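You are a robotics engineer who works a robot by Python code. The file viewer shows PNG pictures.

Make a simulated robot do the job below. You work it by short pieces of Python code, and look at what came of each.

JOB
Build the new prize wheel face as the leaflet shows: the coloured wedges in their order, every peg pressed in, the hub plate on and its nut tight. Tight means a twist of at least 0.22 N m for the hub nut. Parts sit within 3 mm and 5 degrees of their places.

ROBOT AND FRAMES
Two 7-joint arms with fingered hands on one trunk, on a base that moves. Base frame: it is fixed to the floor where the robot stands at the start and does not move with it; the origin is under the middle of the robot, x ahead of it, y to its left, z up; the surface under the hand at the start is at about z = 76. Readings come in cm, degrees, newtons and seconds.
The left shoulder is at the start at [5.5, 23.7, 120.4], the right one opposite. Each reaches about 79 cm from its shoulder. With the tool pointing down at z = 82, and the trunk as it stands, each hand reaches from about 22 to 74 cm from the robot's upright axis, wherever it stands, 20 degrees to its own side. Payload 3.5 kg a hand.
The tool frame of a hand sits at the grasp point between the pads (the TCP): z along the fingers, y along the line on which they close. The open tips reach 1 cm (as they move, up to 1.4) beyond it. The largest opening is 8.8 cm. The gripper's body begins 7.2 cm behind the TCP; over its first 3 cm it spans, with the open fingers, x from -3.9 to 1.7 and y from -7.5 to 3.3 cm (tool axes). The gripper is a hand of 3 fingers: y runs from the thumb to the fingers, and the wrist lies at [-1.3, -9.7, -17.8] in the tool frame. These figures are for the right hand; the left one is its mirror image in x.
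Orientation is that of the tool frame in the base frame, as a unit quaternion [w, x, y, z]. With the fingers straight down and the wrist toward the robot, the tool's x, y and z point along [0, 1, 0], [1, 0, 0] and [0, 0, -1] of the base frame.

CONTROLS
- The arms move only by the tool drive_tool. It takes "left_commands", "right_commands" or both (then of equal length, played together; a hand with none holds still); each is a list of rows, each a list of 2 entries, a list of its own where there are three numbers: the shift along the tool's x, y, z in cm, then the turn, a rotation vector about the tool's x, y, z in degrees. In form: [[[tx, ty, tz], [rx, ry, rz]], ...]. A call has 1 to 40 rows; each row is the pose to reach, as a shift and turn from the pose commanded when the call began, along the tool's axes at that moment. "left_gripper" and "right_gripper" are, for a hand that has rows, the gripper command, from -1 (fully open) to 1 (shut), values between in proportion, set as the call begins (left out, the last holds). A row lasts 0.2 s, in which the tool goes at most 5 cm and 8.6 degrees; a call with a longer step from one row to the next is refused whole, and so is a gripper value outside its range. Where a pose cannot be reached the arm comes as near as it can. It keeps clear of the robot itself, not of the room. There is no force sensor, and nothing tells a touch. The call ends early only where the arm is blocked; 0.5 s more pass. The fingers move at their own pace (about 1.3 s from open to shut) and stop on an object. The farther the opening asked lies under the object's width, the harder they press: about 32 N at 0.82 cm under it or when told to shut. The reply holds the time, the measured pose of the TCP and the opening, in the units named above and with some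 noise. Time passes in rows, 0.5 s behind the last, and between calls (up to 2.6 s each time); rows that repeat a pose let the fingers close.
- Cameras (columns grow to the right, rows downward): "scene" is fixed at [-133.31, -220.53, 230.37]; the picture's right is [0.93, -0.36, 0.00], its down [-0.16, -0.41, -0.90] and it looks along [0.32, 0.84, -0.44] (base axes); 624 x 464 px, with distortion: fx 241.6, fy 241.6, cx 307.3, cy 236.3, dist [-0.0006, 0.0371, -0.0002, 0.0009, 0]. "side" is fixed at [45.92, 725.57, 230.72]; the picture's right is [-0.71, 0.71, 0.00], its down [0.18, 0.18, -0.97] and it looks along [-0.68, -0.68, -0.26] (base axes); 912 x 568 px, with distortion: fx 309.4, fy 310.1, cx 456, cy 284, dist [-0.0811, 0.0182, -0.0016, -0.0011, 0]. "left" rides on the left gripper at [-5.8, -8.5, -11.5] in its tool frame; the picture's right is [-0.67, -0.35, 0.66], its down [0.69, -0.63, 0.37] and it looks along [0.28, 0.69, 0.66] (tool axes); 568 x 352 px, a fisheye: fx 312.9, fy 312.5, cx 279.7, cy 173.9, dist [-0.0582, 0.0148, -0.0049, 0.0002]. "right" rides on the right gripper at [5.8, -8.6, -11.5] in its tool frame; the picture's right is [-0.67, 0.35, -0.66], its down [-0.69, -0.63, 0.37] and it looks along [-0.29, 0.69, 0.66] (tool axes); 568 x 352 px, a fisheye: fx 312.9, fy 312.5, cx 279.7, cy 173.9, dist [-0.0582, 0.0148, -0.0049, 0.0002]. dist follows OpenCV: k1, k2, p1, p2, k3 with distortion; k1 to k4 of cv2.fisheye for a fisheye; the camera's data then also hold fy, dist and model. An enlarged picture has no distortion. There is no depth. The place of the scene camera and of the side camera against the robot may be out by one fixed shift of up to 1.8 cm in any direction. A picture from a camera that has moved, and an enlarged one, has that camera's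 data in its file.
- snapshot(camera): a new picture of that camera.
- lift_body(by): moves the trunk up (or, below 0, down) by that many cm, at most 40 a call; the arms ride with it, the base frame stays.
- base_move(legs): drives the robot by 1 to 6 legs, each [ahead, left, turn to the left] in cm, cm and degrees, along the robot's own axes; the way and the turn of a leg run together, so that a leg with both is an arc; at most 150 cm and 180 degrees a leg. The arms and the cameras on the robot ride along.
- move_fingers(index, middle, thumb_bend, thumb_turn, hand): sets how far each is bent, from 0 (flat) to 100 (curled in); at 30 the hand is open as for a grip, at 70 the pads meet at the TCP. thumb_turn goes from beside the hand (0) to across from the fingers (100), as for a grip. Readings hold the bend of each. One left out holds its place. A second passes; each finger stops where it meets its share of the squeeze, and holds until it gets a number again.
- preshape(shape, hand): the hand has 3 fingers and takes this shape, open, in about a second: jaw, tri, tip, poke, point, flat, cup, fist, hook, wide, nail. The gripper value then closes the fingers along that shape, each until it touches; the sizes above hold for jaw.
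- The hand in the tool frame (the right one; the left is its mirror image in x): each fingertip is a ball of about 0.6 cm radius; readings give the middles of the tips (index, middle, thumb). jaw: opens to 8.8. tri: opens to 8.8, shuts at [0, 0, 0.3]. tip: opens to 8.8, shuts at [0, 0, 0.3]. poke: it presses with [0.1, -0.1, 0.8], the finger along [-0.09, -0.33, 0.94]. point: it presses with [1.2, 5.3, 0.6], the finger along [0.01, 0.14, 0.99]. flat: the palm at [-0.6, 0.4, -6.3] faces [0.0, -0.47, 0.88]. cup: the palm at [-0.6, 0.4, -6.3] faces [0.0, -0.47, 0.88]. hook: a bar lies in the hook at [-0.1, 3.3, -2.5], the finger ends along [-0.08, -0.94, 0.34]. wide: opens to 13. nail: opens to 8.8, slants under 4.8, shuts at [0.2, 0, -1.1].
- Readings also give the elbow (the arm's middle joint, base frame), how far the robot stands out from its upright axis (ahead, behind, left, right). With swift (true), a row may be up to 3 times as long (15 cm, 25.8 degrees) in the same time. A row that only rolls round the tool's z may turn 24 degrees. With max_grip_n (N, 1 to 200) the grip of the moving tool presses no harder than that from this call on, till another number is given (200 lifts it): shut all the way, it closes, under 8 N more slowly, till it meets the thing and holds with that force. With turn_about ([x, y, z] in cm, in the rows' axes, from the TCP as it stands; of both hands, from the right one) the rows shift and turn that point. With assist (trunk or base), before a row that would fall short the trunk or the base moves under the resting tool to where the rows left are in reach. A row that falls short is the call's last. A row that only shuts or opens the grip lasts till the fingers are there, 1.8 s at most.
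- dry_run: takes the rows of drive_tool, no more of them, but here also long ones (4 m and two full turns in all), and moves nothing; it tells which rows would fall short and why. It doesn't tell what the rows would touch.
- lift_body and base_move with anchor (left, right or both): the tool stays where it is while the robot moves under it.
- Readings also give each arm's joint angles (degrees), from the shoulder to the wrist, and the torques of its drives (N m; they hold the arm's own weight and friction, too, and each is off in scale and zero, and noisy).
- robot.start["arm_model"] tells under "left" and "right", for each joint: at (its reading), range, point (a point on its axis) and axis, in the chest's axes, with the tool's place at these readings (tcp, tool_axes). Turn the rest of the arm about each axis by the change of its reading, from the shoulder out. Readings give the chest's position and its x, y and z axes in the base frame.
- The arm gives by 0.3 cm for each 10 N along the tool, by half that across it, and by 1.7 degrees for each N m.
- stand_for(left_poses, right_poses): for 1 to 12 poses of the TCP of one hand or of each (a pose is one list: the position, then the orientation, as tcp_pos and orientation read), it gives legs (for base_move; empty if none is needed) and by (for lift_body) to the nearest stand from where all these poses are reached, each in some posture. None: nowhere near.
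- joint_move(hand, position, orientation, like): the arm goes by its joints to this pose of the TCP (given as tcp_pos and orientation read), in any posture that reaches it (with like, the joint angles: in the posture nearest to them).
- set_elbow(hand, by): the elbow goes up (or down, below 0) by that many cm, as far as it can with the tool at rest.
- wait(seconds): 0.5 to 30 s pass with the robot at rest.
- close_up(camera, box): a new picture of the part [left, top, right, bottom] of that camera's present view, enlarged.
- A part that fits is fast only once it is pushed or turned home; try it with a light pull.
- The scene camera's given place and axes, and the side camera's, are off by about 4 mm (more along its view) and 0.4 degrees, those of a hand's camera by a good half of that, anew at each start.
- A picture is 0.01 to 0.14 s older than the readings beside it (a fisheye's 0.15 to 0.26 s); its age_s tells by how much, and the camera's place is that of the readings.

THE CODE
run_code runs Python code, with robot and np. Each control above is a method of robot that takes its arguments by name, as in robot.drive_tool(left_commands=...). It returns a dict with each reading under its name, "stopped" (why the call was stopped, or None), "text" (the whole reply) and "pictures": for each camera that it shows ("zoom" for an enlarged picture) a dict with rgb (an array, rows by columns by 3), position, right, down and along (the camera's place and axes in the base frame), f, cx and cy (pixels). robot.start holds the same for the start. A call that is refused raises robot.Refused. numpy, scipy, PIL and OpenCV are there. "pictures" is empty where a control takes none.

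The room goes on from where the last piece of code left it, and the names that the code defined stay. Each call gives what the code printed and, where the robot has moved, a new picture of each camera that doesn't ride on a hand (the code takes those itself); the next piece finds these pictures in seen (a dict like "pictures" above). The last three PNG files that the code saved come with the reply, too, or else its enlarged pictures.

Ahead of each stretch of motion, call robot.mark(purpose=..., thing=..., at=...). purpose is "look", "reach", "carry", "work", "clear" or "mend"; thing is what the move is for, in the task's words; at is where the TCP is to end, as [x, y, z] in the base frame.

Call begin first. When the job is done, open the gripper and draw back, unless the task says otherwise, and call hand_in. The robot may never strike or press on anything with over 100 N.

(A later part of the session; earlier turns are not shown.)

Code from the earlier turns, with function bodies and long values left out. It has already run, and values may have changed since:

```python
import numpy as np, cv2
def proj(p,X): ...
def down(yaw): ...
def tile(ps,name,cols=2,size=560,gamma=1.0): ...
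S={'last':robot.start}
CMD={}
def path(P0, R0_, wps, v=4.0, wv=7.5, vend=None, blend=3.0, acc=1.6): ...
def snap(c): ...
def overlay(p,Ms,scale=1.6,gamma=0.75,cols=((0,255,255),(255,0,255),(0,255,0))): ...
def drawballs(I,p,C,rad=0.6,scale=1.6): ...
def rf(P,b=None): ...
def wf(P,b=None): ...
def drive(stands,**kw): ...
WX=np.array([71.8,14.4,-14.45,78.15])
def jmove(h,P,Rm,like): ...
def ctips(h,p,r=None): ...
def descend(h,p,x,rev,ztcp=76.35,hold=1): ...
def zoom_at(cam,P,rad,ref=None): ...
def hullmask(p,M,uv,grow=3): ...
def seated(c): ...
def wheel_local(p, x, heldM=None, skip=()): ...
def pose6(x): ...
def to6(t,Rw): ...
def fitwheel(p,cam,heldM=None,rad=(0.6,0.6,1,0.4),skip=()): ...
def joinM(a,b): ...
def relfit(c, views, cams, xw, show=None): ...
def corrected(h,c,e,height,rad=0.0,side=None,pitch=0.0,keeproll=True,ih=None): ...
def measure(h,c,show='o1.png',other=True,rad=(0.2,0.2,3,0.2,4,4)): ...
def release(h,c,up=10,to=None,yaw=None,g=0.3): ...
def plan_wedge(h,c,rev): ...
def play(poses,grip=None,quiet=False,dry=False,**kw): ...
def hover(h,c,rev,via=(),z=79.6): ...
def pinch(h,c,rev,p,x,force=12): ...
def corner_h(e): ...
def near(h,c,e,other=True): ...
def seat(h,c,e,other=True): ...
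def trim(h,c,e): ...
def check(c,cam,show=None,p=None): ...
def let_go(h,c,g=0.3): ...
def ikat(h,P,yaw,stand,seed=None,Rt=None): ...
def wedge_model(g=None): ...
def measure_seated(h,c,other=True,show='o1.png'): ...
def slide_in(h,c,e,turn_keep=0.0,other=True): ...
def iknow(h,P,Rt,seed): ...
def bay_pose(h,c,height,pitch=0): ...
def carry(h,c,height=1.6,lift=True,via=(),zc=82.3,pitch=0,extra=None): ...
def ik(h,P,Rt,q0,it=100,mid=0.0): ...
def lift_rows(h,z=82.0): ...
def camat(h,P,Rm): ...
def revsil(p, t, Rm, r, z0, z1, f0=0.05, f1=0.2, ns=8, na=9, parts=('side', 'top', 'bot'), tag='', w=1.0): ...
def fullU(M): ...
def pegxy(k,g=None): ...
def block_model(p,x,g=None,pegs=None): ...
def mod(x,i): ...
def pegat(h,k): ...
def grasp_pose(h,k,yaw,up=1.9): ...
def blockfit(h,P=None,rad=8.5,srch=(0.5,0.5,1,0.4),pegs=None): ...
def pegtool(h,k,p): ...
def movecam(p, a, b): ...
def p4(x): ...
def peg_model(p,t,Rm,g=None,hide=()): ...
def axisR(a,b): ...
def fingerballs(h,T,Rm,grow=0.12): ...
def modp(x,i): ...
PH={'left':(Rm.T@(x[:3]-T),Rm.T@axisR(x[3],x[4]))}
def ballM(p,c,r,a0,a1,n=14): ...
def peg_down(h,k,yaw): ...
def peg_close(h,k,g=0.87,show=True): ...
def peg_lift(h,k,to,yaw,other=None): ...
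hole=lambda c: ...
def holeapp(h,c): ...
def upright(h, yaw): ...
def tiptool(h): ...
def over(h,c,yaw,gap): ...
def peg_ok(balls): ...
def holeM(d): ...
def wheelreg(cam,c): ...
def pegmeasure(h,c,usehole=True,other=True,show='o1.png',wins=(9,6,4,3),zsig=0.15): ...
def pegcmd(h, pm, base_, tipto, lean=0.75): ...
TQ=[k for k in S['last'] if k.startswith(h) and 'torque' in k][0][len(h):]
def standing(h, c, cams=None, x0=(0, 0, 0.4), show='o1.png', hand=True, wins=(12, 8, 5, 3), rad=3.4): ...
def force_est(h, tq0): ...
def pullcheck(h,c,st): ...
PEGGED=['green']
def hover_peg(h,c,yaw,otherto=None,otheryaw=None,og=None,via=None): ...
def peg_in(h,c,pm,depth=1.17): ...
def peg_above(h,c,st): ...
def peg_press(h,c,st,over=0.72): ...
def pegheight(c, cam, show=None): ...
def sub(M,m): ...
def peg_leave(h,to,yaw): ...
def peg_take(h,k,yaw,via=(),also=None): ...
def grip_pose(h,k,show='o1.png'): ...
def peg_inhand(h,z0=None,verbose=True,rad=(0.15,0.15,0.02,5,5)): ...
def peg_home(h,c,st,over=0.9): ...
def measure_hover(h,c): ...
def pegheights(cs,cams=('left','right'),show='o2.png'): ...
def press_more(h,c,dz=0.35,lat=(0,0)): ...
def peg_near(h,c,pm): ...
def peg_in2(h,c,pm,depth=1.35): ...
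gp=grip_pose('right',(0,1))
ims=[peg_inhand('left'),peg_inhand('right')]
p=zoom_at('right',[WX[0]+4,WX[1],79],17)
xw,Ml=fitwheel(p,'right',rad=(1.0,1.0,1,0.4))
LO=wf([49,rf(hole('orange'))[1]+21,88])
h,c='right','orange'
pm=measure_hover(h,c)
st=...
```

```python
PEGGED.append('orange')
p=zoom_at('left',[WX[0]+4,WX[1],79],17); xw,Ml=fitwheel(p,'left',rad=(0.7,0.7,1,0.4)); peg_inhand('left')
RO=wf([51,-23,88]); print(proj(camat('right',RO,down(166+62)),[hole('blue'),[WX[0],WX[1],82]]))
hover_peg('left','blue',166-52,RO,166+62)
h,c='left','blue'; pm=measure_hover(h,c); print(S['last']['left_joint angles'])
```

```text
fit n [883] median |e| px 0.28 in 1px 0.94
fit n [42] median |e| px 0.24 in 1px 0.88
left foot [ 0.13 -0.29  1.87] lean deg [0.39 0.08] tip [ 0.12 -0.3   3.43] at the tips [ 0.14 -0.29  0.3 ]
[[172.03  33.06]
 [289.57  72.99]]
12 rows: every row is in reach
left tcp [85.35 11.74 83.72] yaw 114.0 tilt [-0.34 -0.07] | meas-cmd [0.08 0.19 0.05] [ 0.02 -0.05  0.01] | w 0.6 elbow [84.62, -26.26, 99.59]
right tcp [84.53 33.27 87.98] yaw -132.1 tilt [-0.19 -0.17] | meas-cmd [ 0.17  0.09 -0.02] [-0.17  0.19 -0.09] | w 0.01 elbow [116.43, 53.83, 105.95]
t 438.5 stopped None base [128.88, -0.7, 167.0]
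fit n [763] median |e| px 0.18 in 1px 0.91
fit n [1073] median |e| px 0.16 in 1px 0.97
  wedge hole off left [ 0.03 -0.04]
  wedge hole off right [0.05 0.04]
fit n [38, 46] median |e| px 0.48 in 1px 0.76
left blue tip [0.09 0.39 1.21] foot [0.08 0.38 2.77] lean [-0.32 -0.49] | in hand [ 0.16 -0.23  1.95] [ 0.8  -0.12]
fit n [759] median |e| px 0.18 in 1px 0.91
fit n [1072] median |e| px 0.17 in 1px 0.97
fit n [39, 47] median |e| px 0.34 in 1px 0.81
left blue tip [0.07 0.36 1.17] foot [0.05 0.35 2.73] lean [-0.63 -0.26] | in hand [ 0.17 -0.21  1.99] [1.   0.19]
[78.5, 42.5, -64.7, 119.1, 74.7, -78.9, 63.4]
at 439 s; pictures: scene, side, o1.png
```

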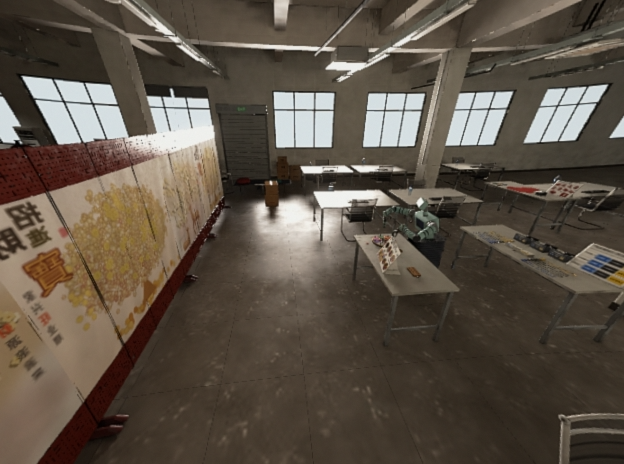

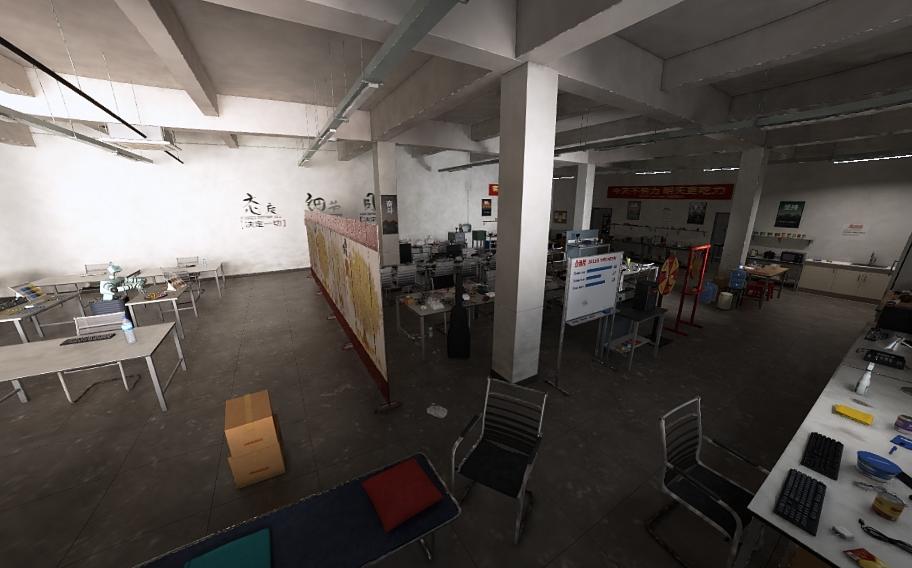

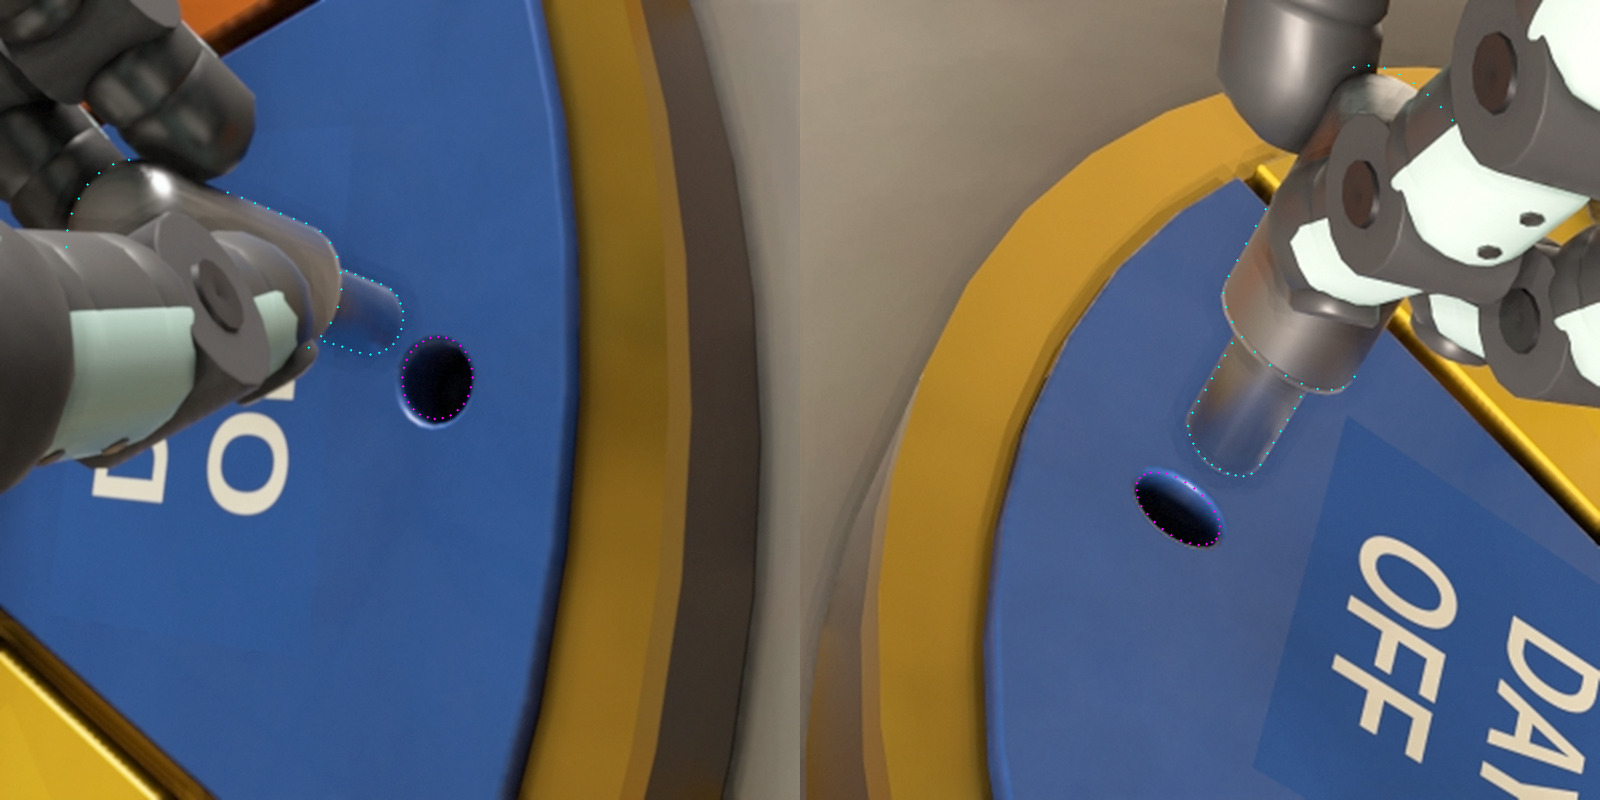

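```python
pm['tip']=pm['tip']+[0.0,-0.03,0]
st=peg_in(h,c,pm,depth=1.35)
```

```text
left tcp [85.21 11.28 81.35] yaw 113.9 tilt [-1.12 -0.24] | meas-cmd [0.01 0.05 0.2 ] [ 0.04  0.26 -0.1 ] | w 0.65 elbow [85.15, -26.64, 98.28]
t 440.6 stopped None base [128.88, -0.7, 167.0]
fit n [755] median |e| px 0.22 in 1px 0.92
fit n [1059] median |e| px 0.16 in 1px 0.98
fit n [21, 24] median |e| px 0.69 in 1px 0.62
blue lean [-0.45  0.39] shoulder 0.607 top [-0.03  0.    3.17] | tool [0.11 0.27 2.49] top in tool [ 0.24 -0.18 -0.67]
at 441 s; pictures: scene, side, o1.png
```

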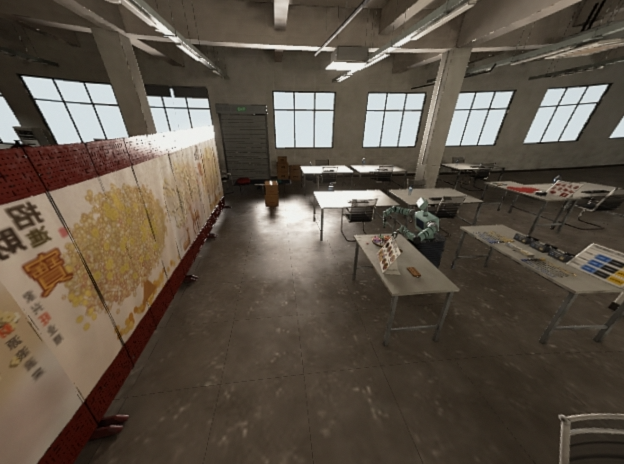

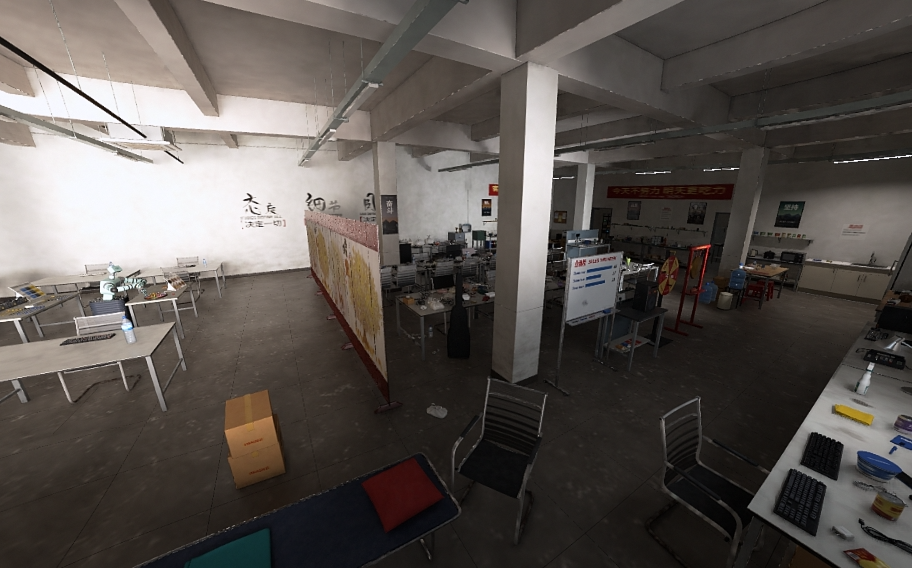

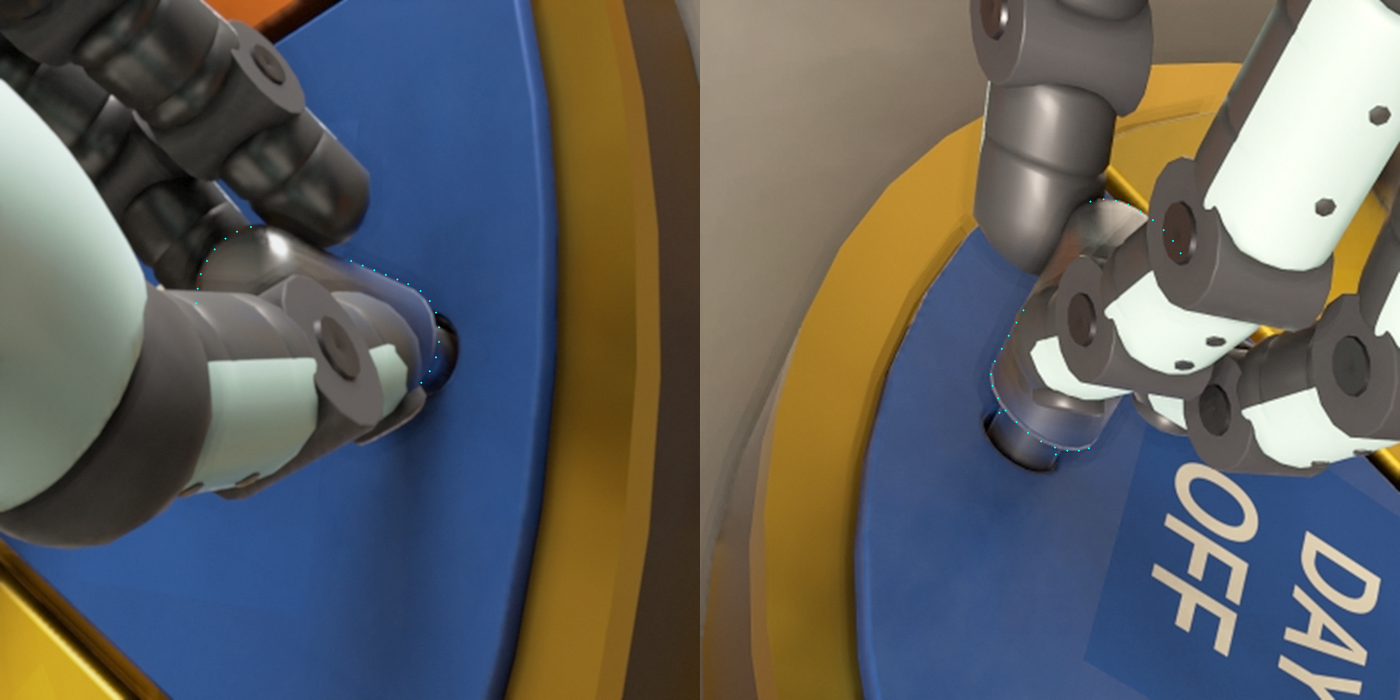

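```python
st=peg_home(h,c,st,over=0.95)
```

```text
fit n [753] median |e| px 0.20 in 1px 0.92
fit n [1054] median |e| px 0.16 in 1px 0.97
fit n [36, 39] median |e| px 0.35 in 1px 0.91
blue lean [ 0.23 -0.22] shoulder 0.555 top [-0.01 -0.05  3.11] | tool [-0.2   0.03  4.2 ] top in tool [-0.15 -0.15  1.09]
left tcp [84.82 10.94 81.87] yaw 113.9 tilt [-0.09 -0.14] | meas-cmd [-0.03  0.17  0.37] [-0.14  0.09 -0.1 ] | w 0.0 elbow [85.3, -27.03, 98.22]
t 445.3 stopped None base [128.88, -0.7, 167.0]
force [ 1.01 -2.24 12.46] [[-0.43, -0.66, -0.2], [1.02, -0.5, -0.14], [0.13, 1.15, -0.31]]
fit n [758] median |e| px 0.27 in 1px 0.94
fit n [1060] median |e| px 0.17 in 1px 0.97
fit n [27, 31] median |e| px 0.21 in 1px 0.95
blue lean [-0.34  0.46] shoulder 0.384 top [-0.06 -0.    2.94] | tool [-0.2  -0.14  3.05] top in tool [-0.18  0.06  0.11]
at 445 s; pictures: scene, side, o2.png, o1.png
```

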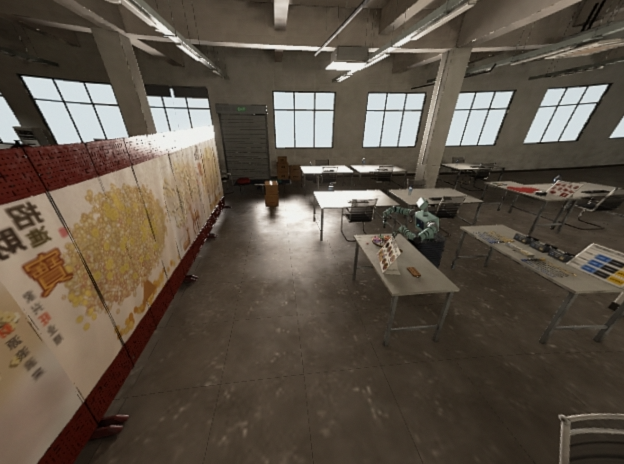

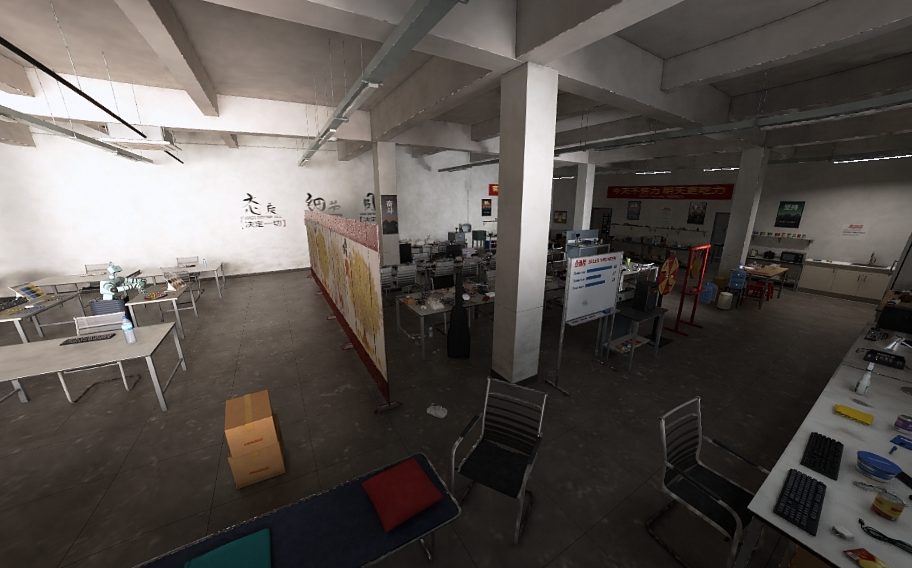

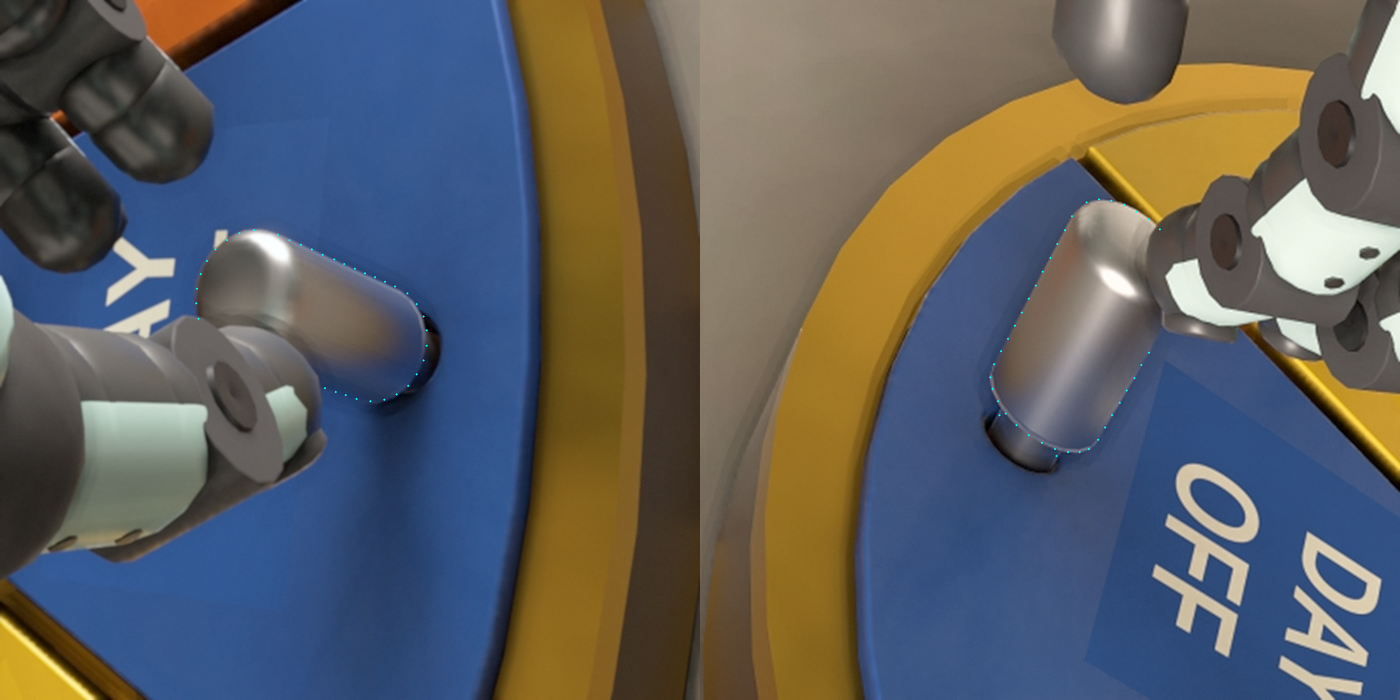

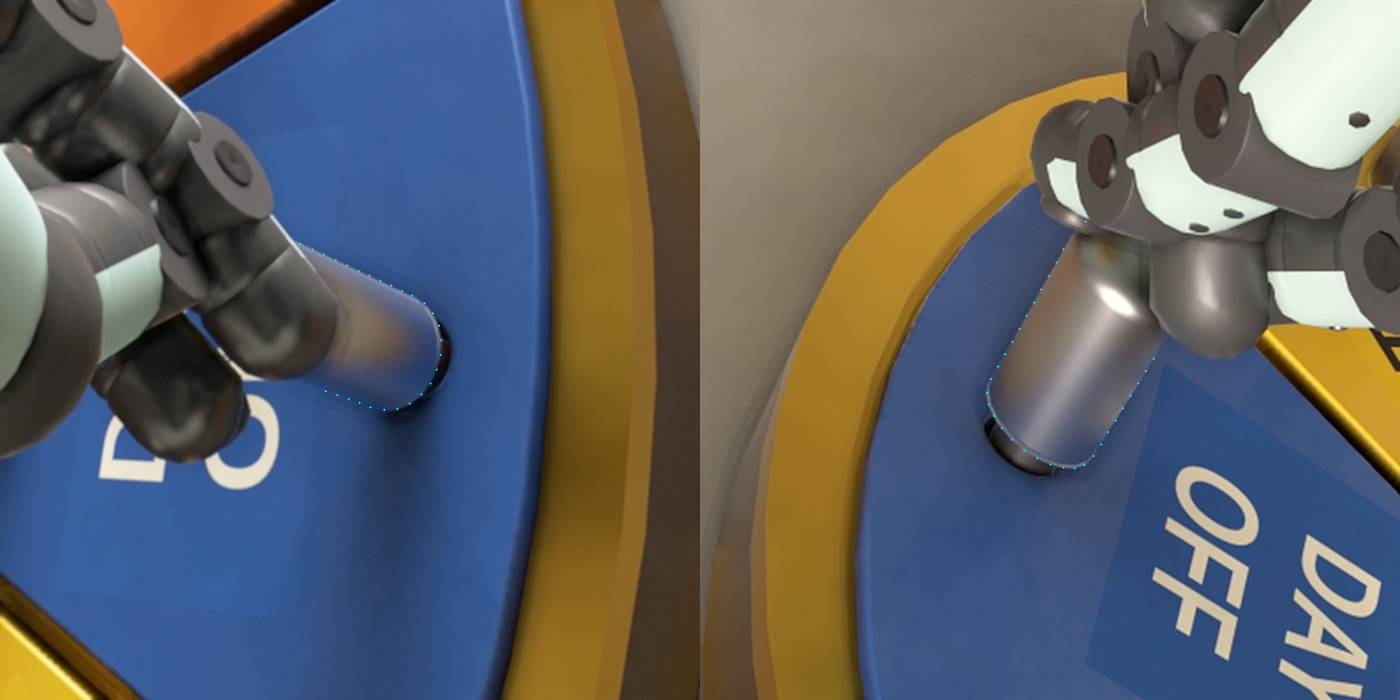

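```python
B0=CMD[h]; robot.mark(purpose='mend',thing='peg',at=[float(a) for a in B0[0]])
up_=(B0[0]+[0,0,2.0],B0[1]); play({h:path(*B0,[up_],v=0.9)},quiet=True); print(S['last'][h+'_fingertips'])
ft=np.array(S['last'][h+'_fingertips'])
if ft[2,1]-ft[0,1]>0.55:
    play({h:[up_]},{h:0.8},quiet=True); play({h:[up_]},{h:1.0},quiet=True); print('reset',S['last'][h+'_fingertips'])
st=standing(h,c,x0=(0,0,0.38),show='o2.png')
```

```text
[[-0.41, -0.55, 0.0], [1.02, -0.5, -0.14], [0.26, 1.36, -0.48]]
reset [[-0.4, -0.62, -0.13], [0.83, -0.88, -0.33], [0.11, 1.48, -0.61]]
fit n [767] median |e| px 0.18 in 1px 0.93
fit n [1071] median |e| px 0.17 in 1px 0.97
fit n [36, 46] median |e| px 0.40 in 1px 0.83
blue lean [-0.5 -0.3] shoulder 0.364 top [-0.07 -0.06  2.92] | tool [-0.17 -0.14  4.5 ] top in tool [-0.12  0.04  1.57]
at 457 s; pictures: scene, side, o2.png
```

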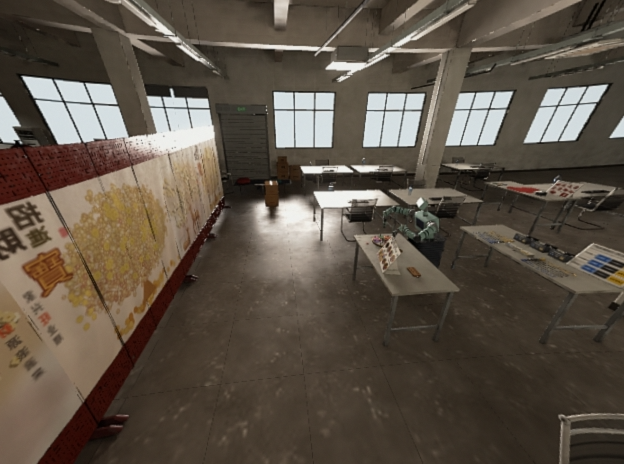

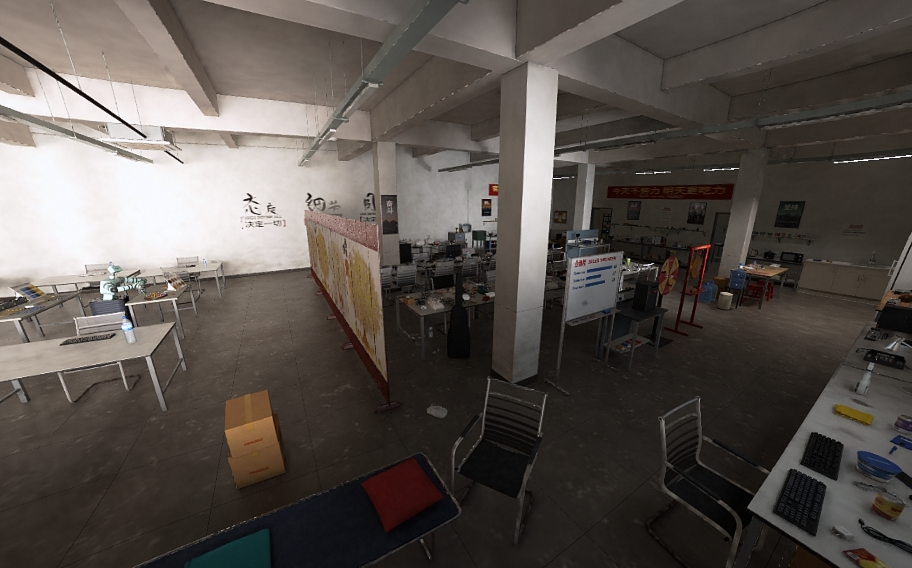

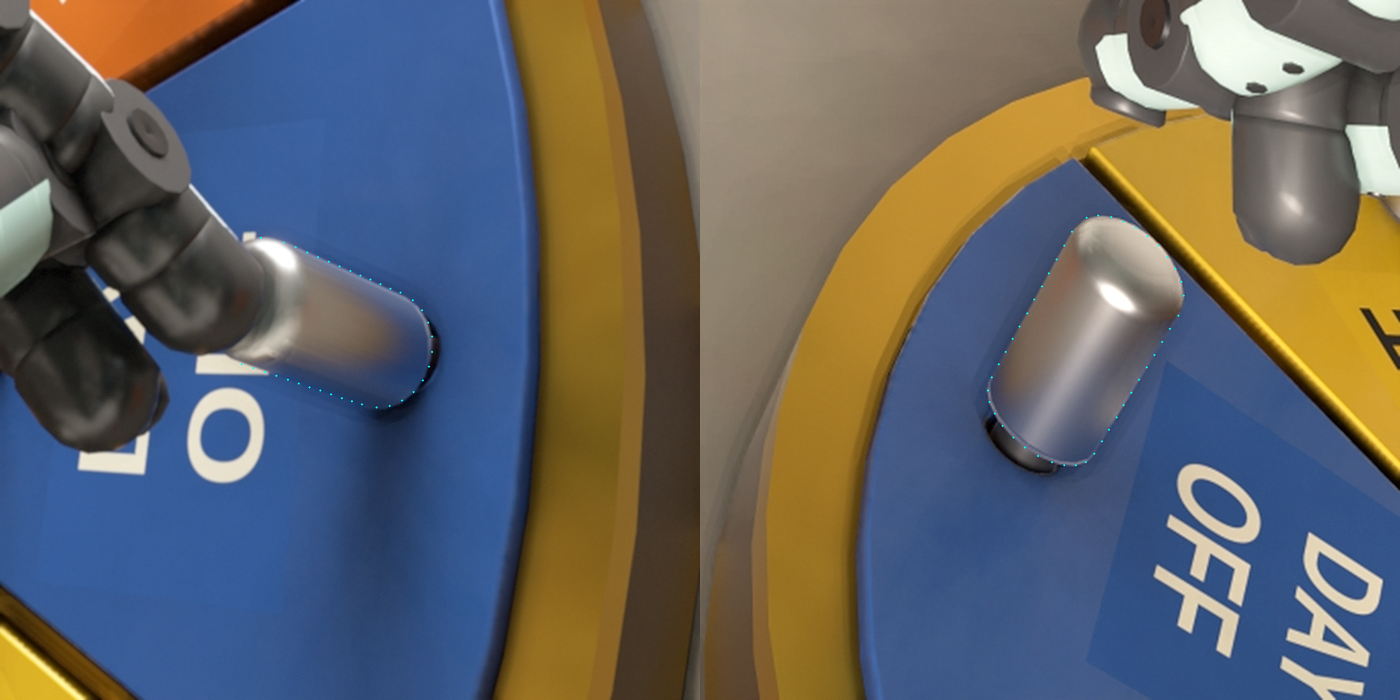

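```python
S['last']=robot.preshape(shape='poke',hand='left'); print(S['last']['left_fingertips'],S['last']['left_bend'],S['last']['time_s'])
st=standing(h,c,x0=(0,0,0.38),show=None)
T,Rm=st['T'],st['Rm']; C=np.array(S['last']['left_fingertips'])@Rm.T+T
tile([drawballs(overlay(v,peg_model(v,np.array([0,0,st['x'][2]]),np.eye(3))),v,C) for v in st['V']],'o1.png',size=700)
```

```text
[[-0.01, 1.38, 0.62], [0.82, -0.26, -3.39], [-2.74, 3.35, -2.62]] [57.0, 89.0, 0.0, 6.0] 458.3
fit n [874] median |e| px 0.20 in 1px 0.93
fit n [1079] median |e| px 0.17 in 1px 0.97
fit n [46, 42] median |e| px 0.35 in 1px 0.92
blue lean [-0.4  -0.02] shoulder 0.364 top [-0.07 -0.04  2.92] | tool [-0.16 -0.14  4.5 ] top in tool [-0.12  0.05  1.57]
at 458 s; pictures: scene, side, o1.png
```

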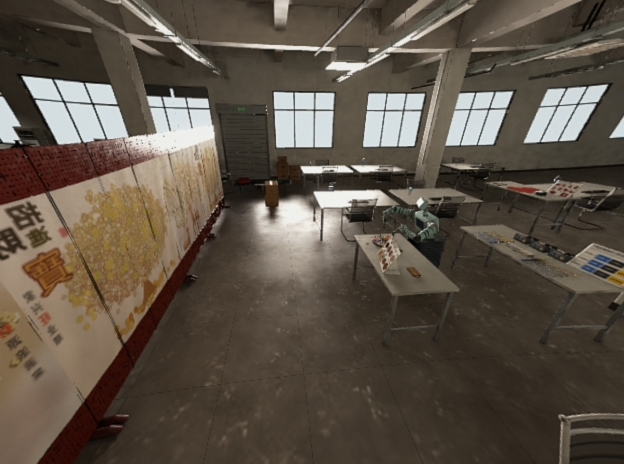

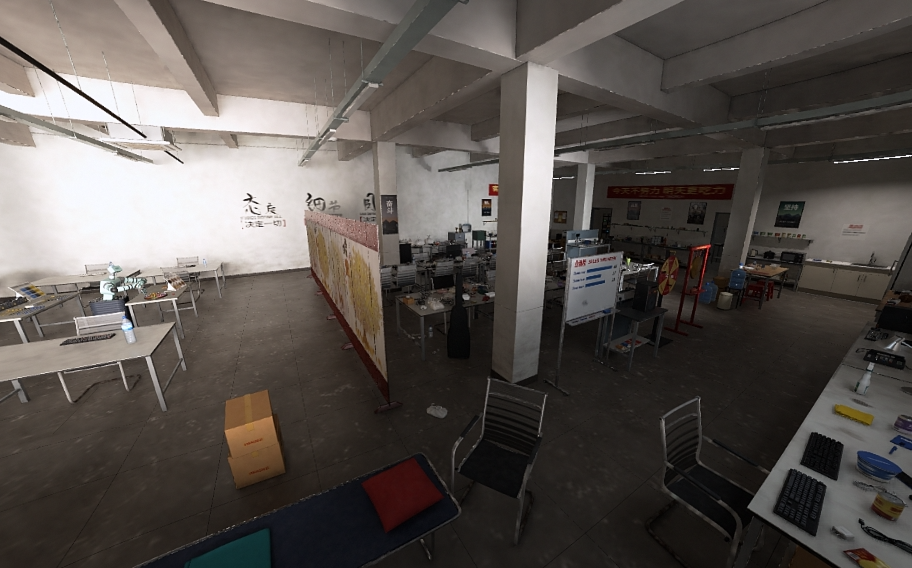

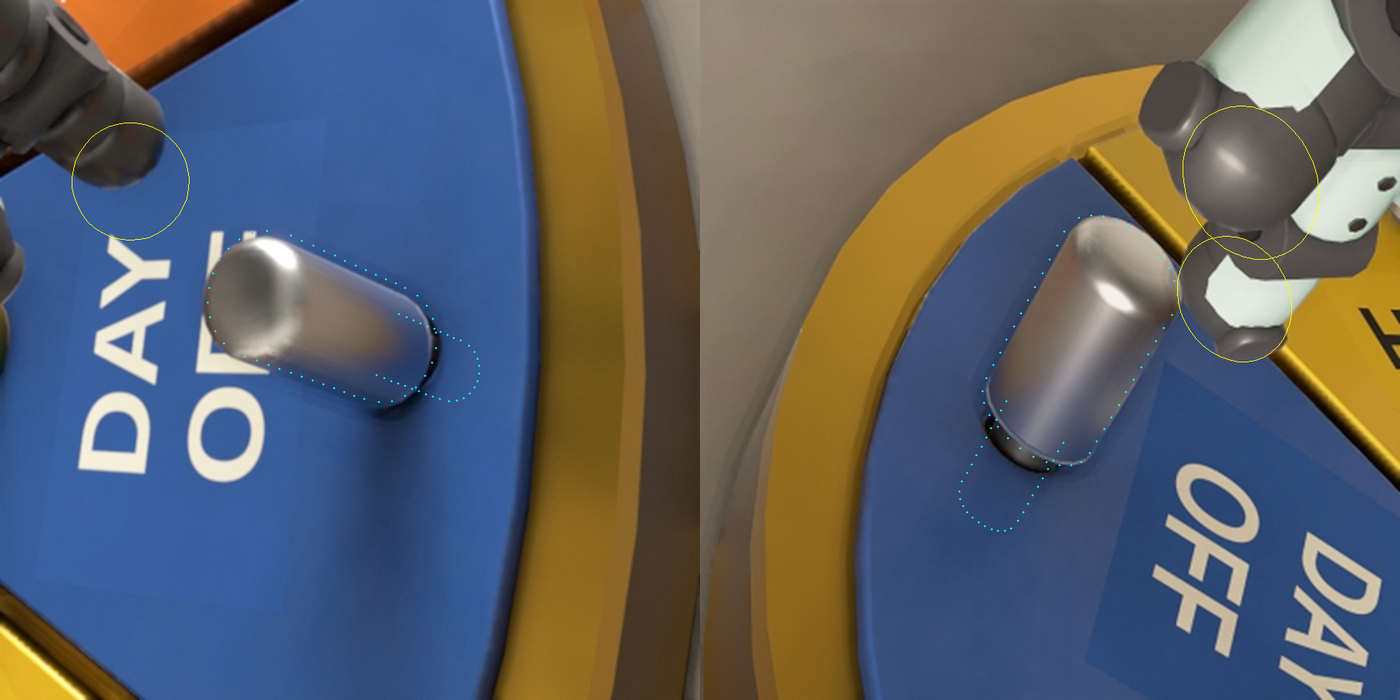

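```python
S['last']=robot.wait(seconds=1.0); print(S['last']['left_fingertips'],S['last']['left_bend'],S['last']['time_s'])
st=standing(h,c,x0=(0,0,0.38),show=None)
T,Rm=st['T'],st['Rm']; C=np.array(S['last']['left_fingertips'])@Rm.T+T
tile([drawballs(overlay(v,peg_model(v,np.array([0,0,st['x'][2]]),np.eye(3))),v,C) for v in st['V']]+[snap('left'),zoom_at('right',CMD['left'][0]+[0,0,3],9)],'o1.png',size=700)
```

```text
[[0.03, 1.27, 0.57], [0.81, -0.28, -3.97], [-2.74, 3.35, -2.62]] [58.0, 93.0, 0.0, 7.0] 459.3
fit n [847] median |e| px 0.19 in 1px 0.93
fit n [1072] median |e| px 0.17 in 1px 0.97
fit n [46, 42] median |e| px 0.36 in 1px 0.90
blue lean [-0.59 -0.16] shoulder 0.368 top [-0.08 -0.05  2.93] | tool [-0.17 -0.14  4.5 ] top in tool [-0.12  0.05  1.58]
at 459 s; pictures: scene, side, o1.png
```

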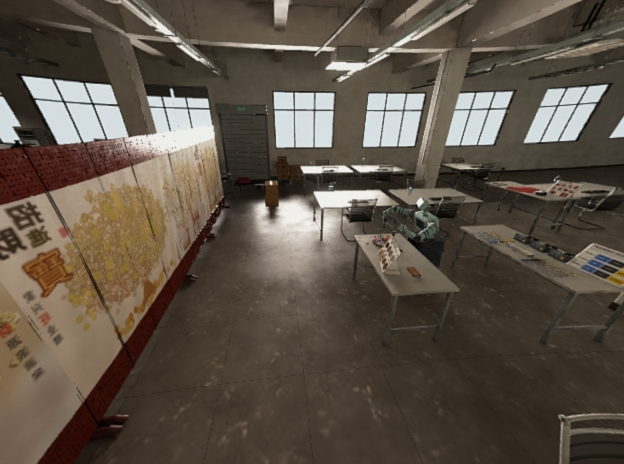

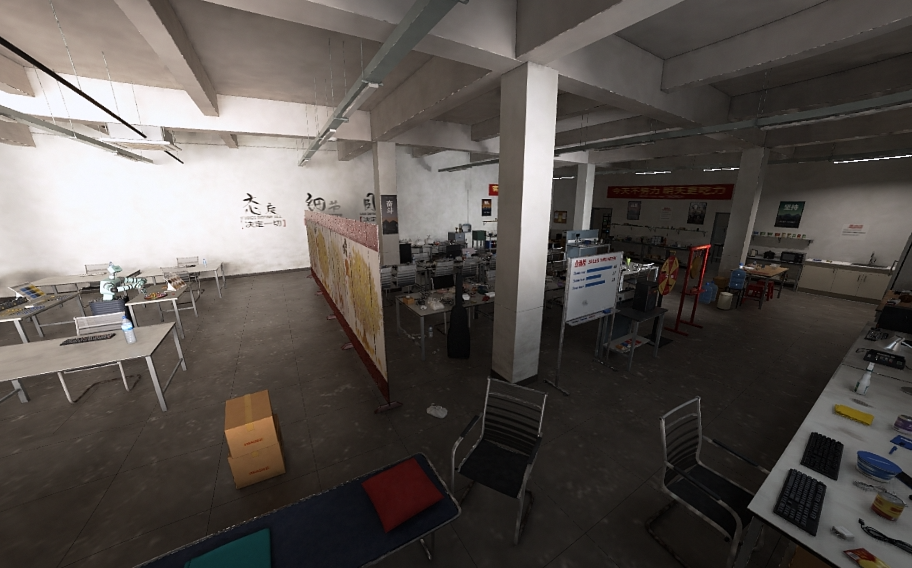

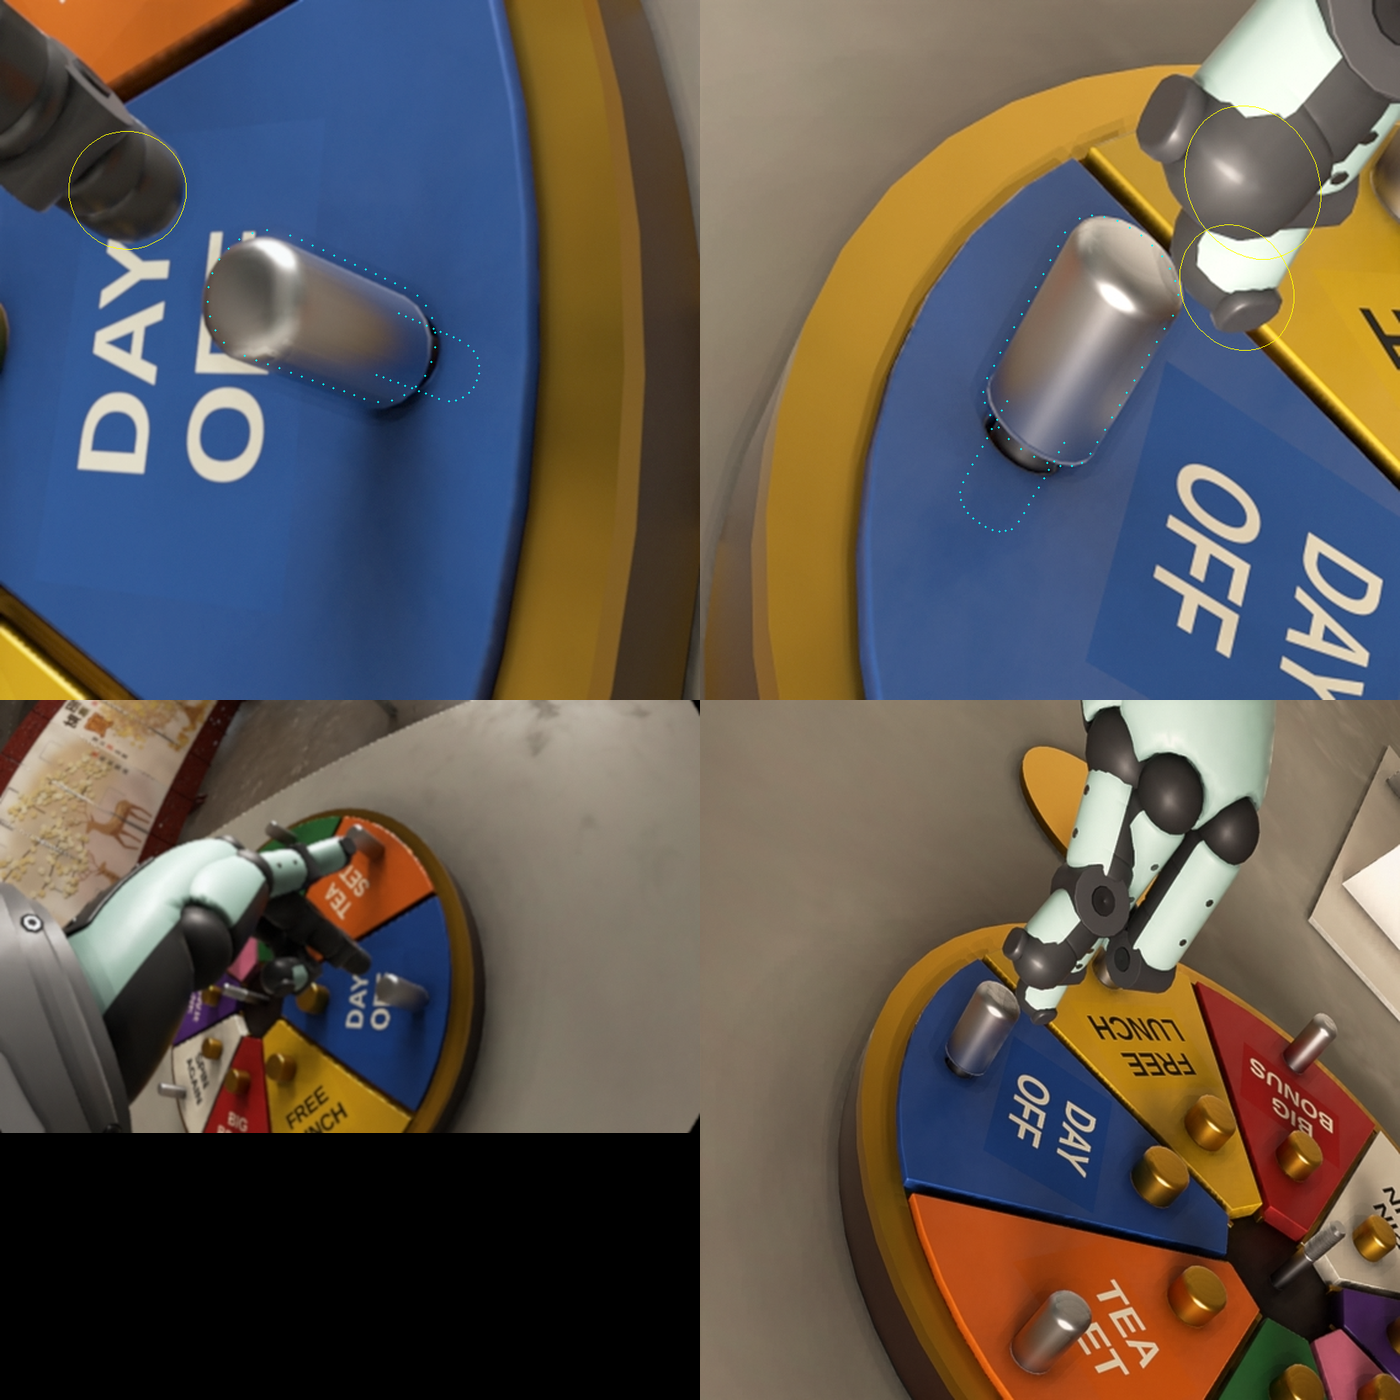

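```python
B0=CMD[h]; T,Rm=st['T'],st['Rm']; d=np.r_[st['top'][:2],0]-Rm@[0.0,1.25,0]-T; d[2]=0
s_=(B0[0]+d,B0[1]); b_=(B0[0]+d+[0,0,2.83-T[2]],B0[1]); tq0=np.array(S['last'][h+TQ])
robot.mark(purpose='work',thing='peg',at=[float(a) for a in b_[0]])
ps=path(*B0,[s_],v=0.7,vend=0.4)+[s_]+path(*s_,[b_],v=0.33,vend=0.3); ps+=[ps[-1]]
play({h:ps}); print('force',force_est(h,tq0),S['last'][h+'_fingertips'],S['last'][h+'_bend'])
st=standing(h,c,x0=(0,0,0.1))
```

```text
left tcp [85.42 10.02 82.53] yaw 114.0 tilt [-0.1   0.45] | meas-cmd [-0.03  0.3   0.7 ] [0.45 0.1  0.01] | w 0.01 elbow [85.43, -27.95, 98.62]
t 461.8 stopped None base [128.88, -0.69, 167.0]
force [-1.87  2.98 16.29] [[-0.08, 0.74, 0.38], [0.81, -0.28, -3.97], [-2.79, 3.48, -2.45]] [63.0, 93.0, 0.0, 9.0]
fit n [792] median |e| px 0.22 in 1px 0.93
fit n [1043] median |e| px 0.16 in 1px 0.97
fit n [35, 37] median |e| px 0.38 in 1px 0.85
blue lean [ 2.99 -3.98] shoulder 0.033 top [ 0.16 -0.29  2.58] | tool [ 0.26 -1.03  3.5 ] top in tool [-0.21  0.72  0.92]
at 462 s; pictures: scene, side, o1.png
```

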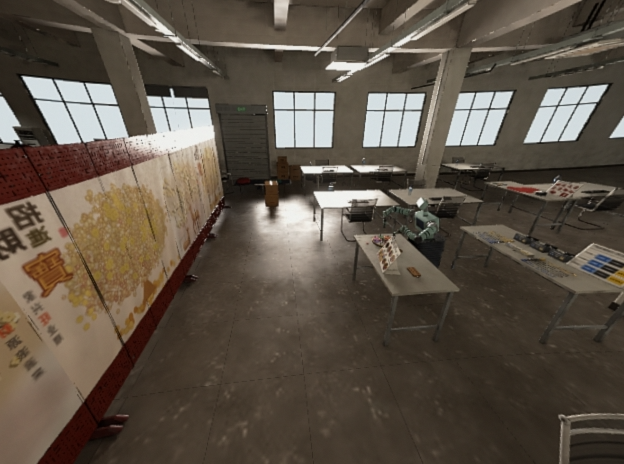

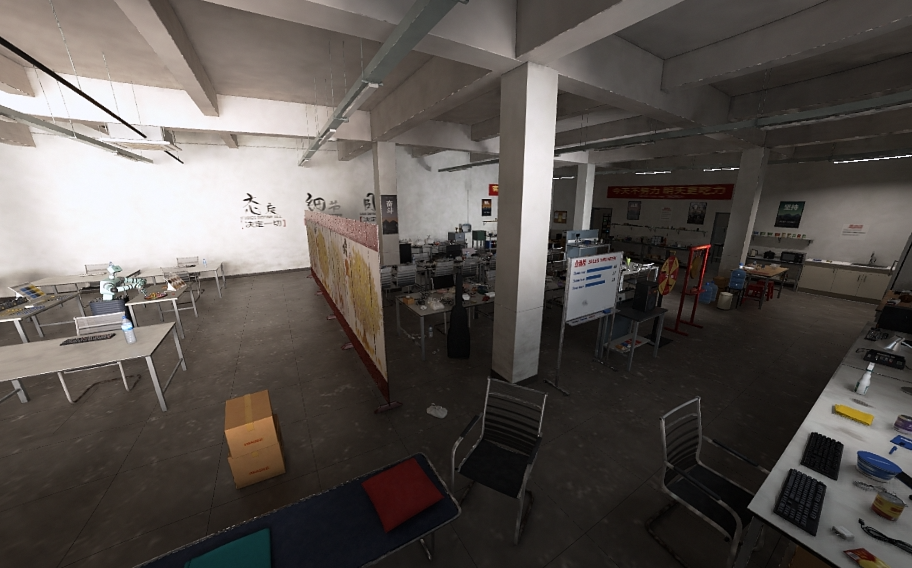

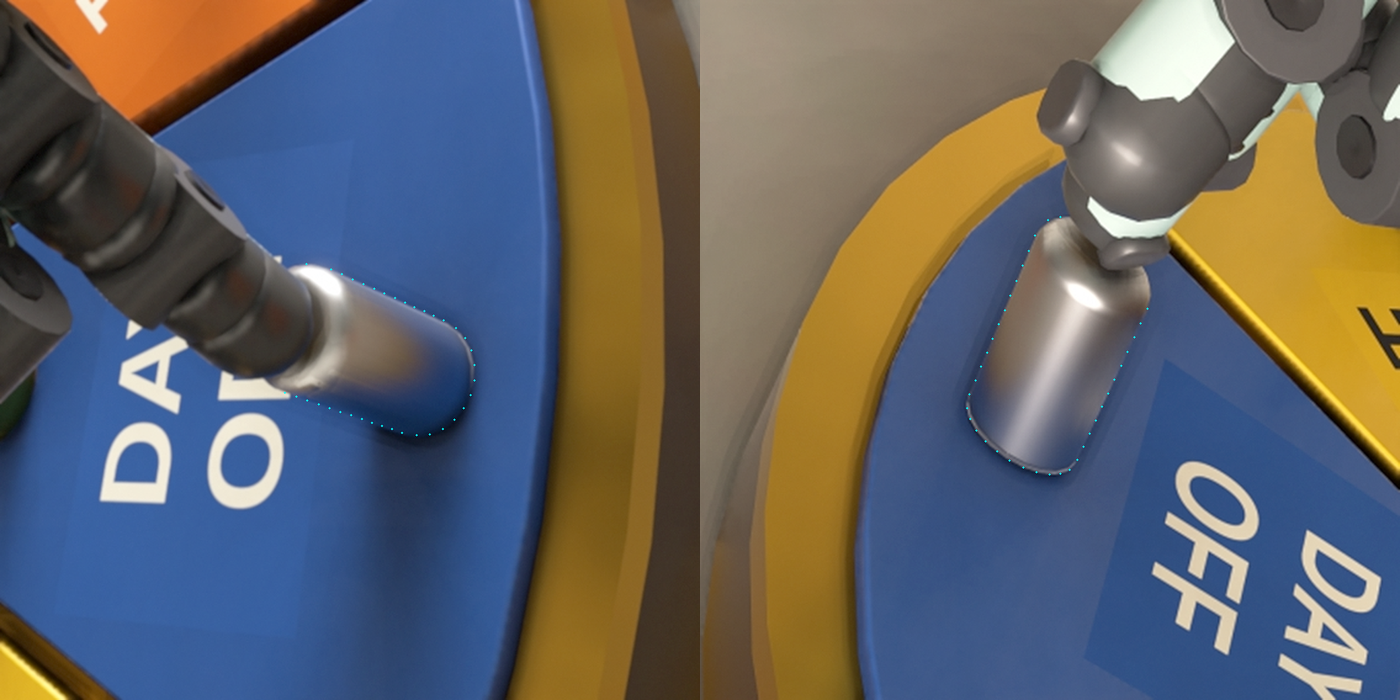

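```python
st=press_more(h,c,0.3,lat=(-0.28,0.5))
```

```text
left tcp [85.15 10.26 81.63] yaw 114.0 tilt [ 0.02 -0.11] | meas-cmd [-0.02  0.04  0.1 ] [-0.11 -0.02  0.01] | w 0.01 elbow [85.5, -27.78, 98.51]
t 462.9 stopped None base [128.89, -0.71, 167.0]
[  3.88  -6.21 -12.82] [[-0.23, -0.1, 0.19], [0.81, -0.28, -3.97], [-2.82, 3.48, -2.62]]
fit n [757] median |e| px 0.25 in 1px 0.94
fit n [1045] median |e| px 0.17 in 1px 0.97
fit n [24, 30] median |e| px 0.19 in 1px 1.00
blue lean [-1.31  1.71] shoulder 0.021 top [-0.11  0.07  2.58] | tool [ 0.13 -0.8   2.61] top in tool [-0.14  0.89  0.03]
at 463 s; pictures: scene, side, o1.png
```

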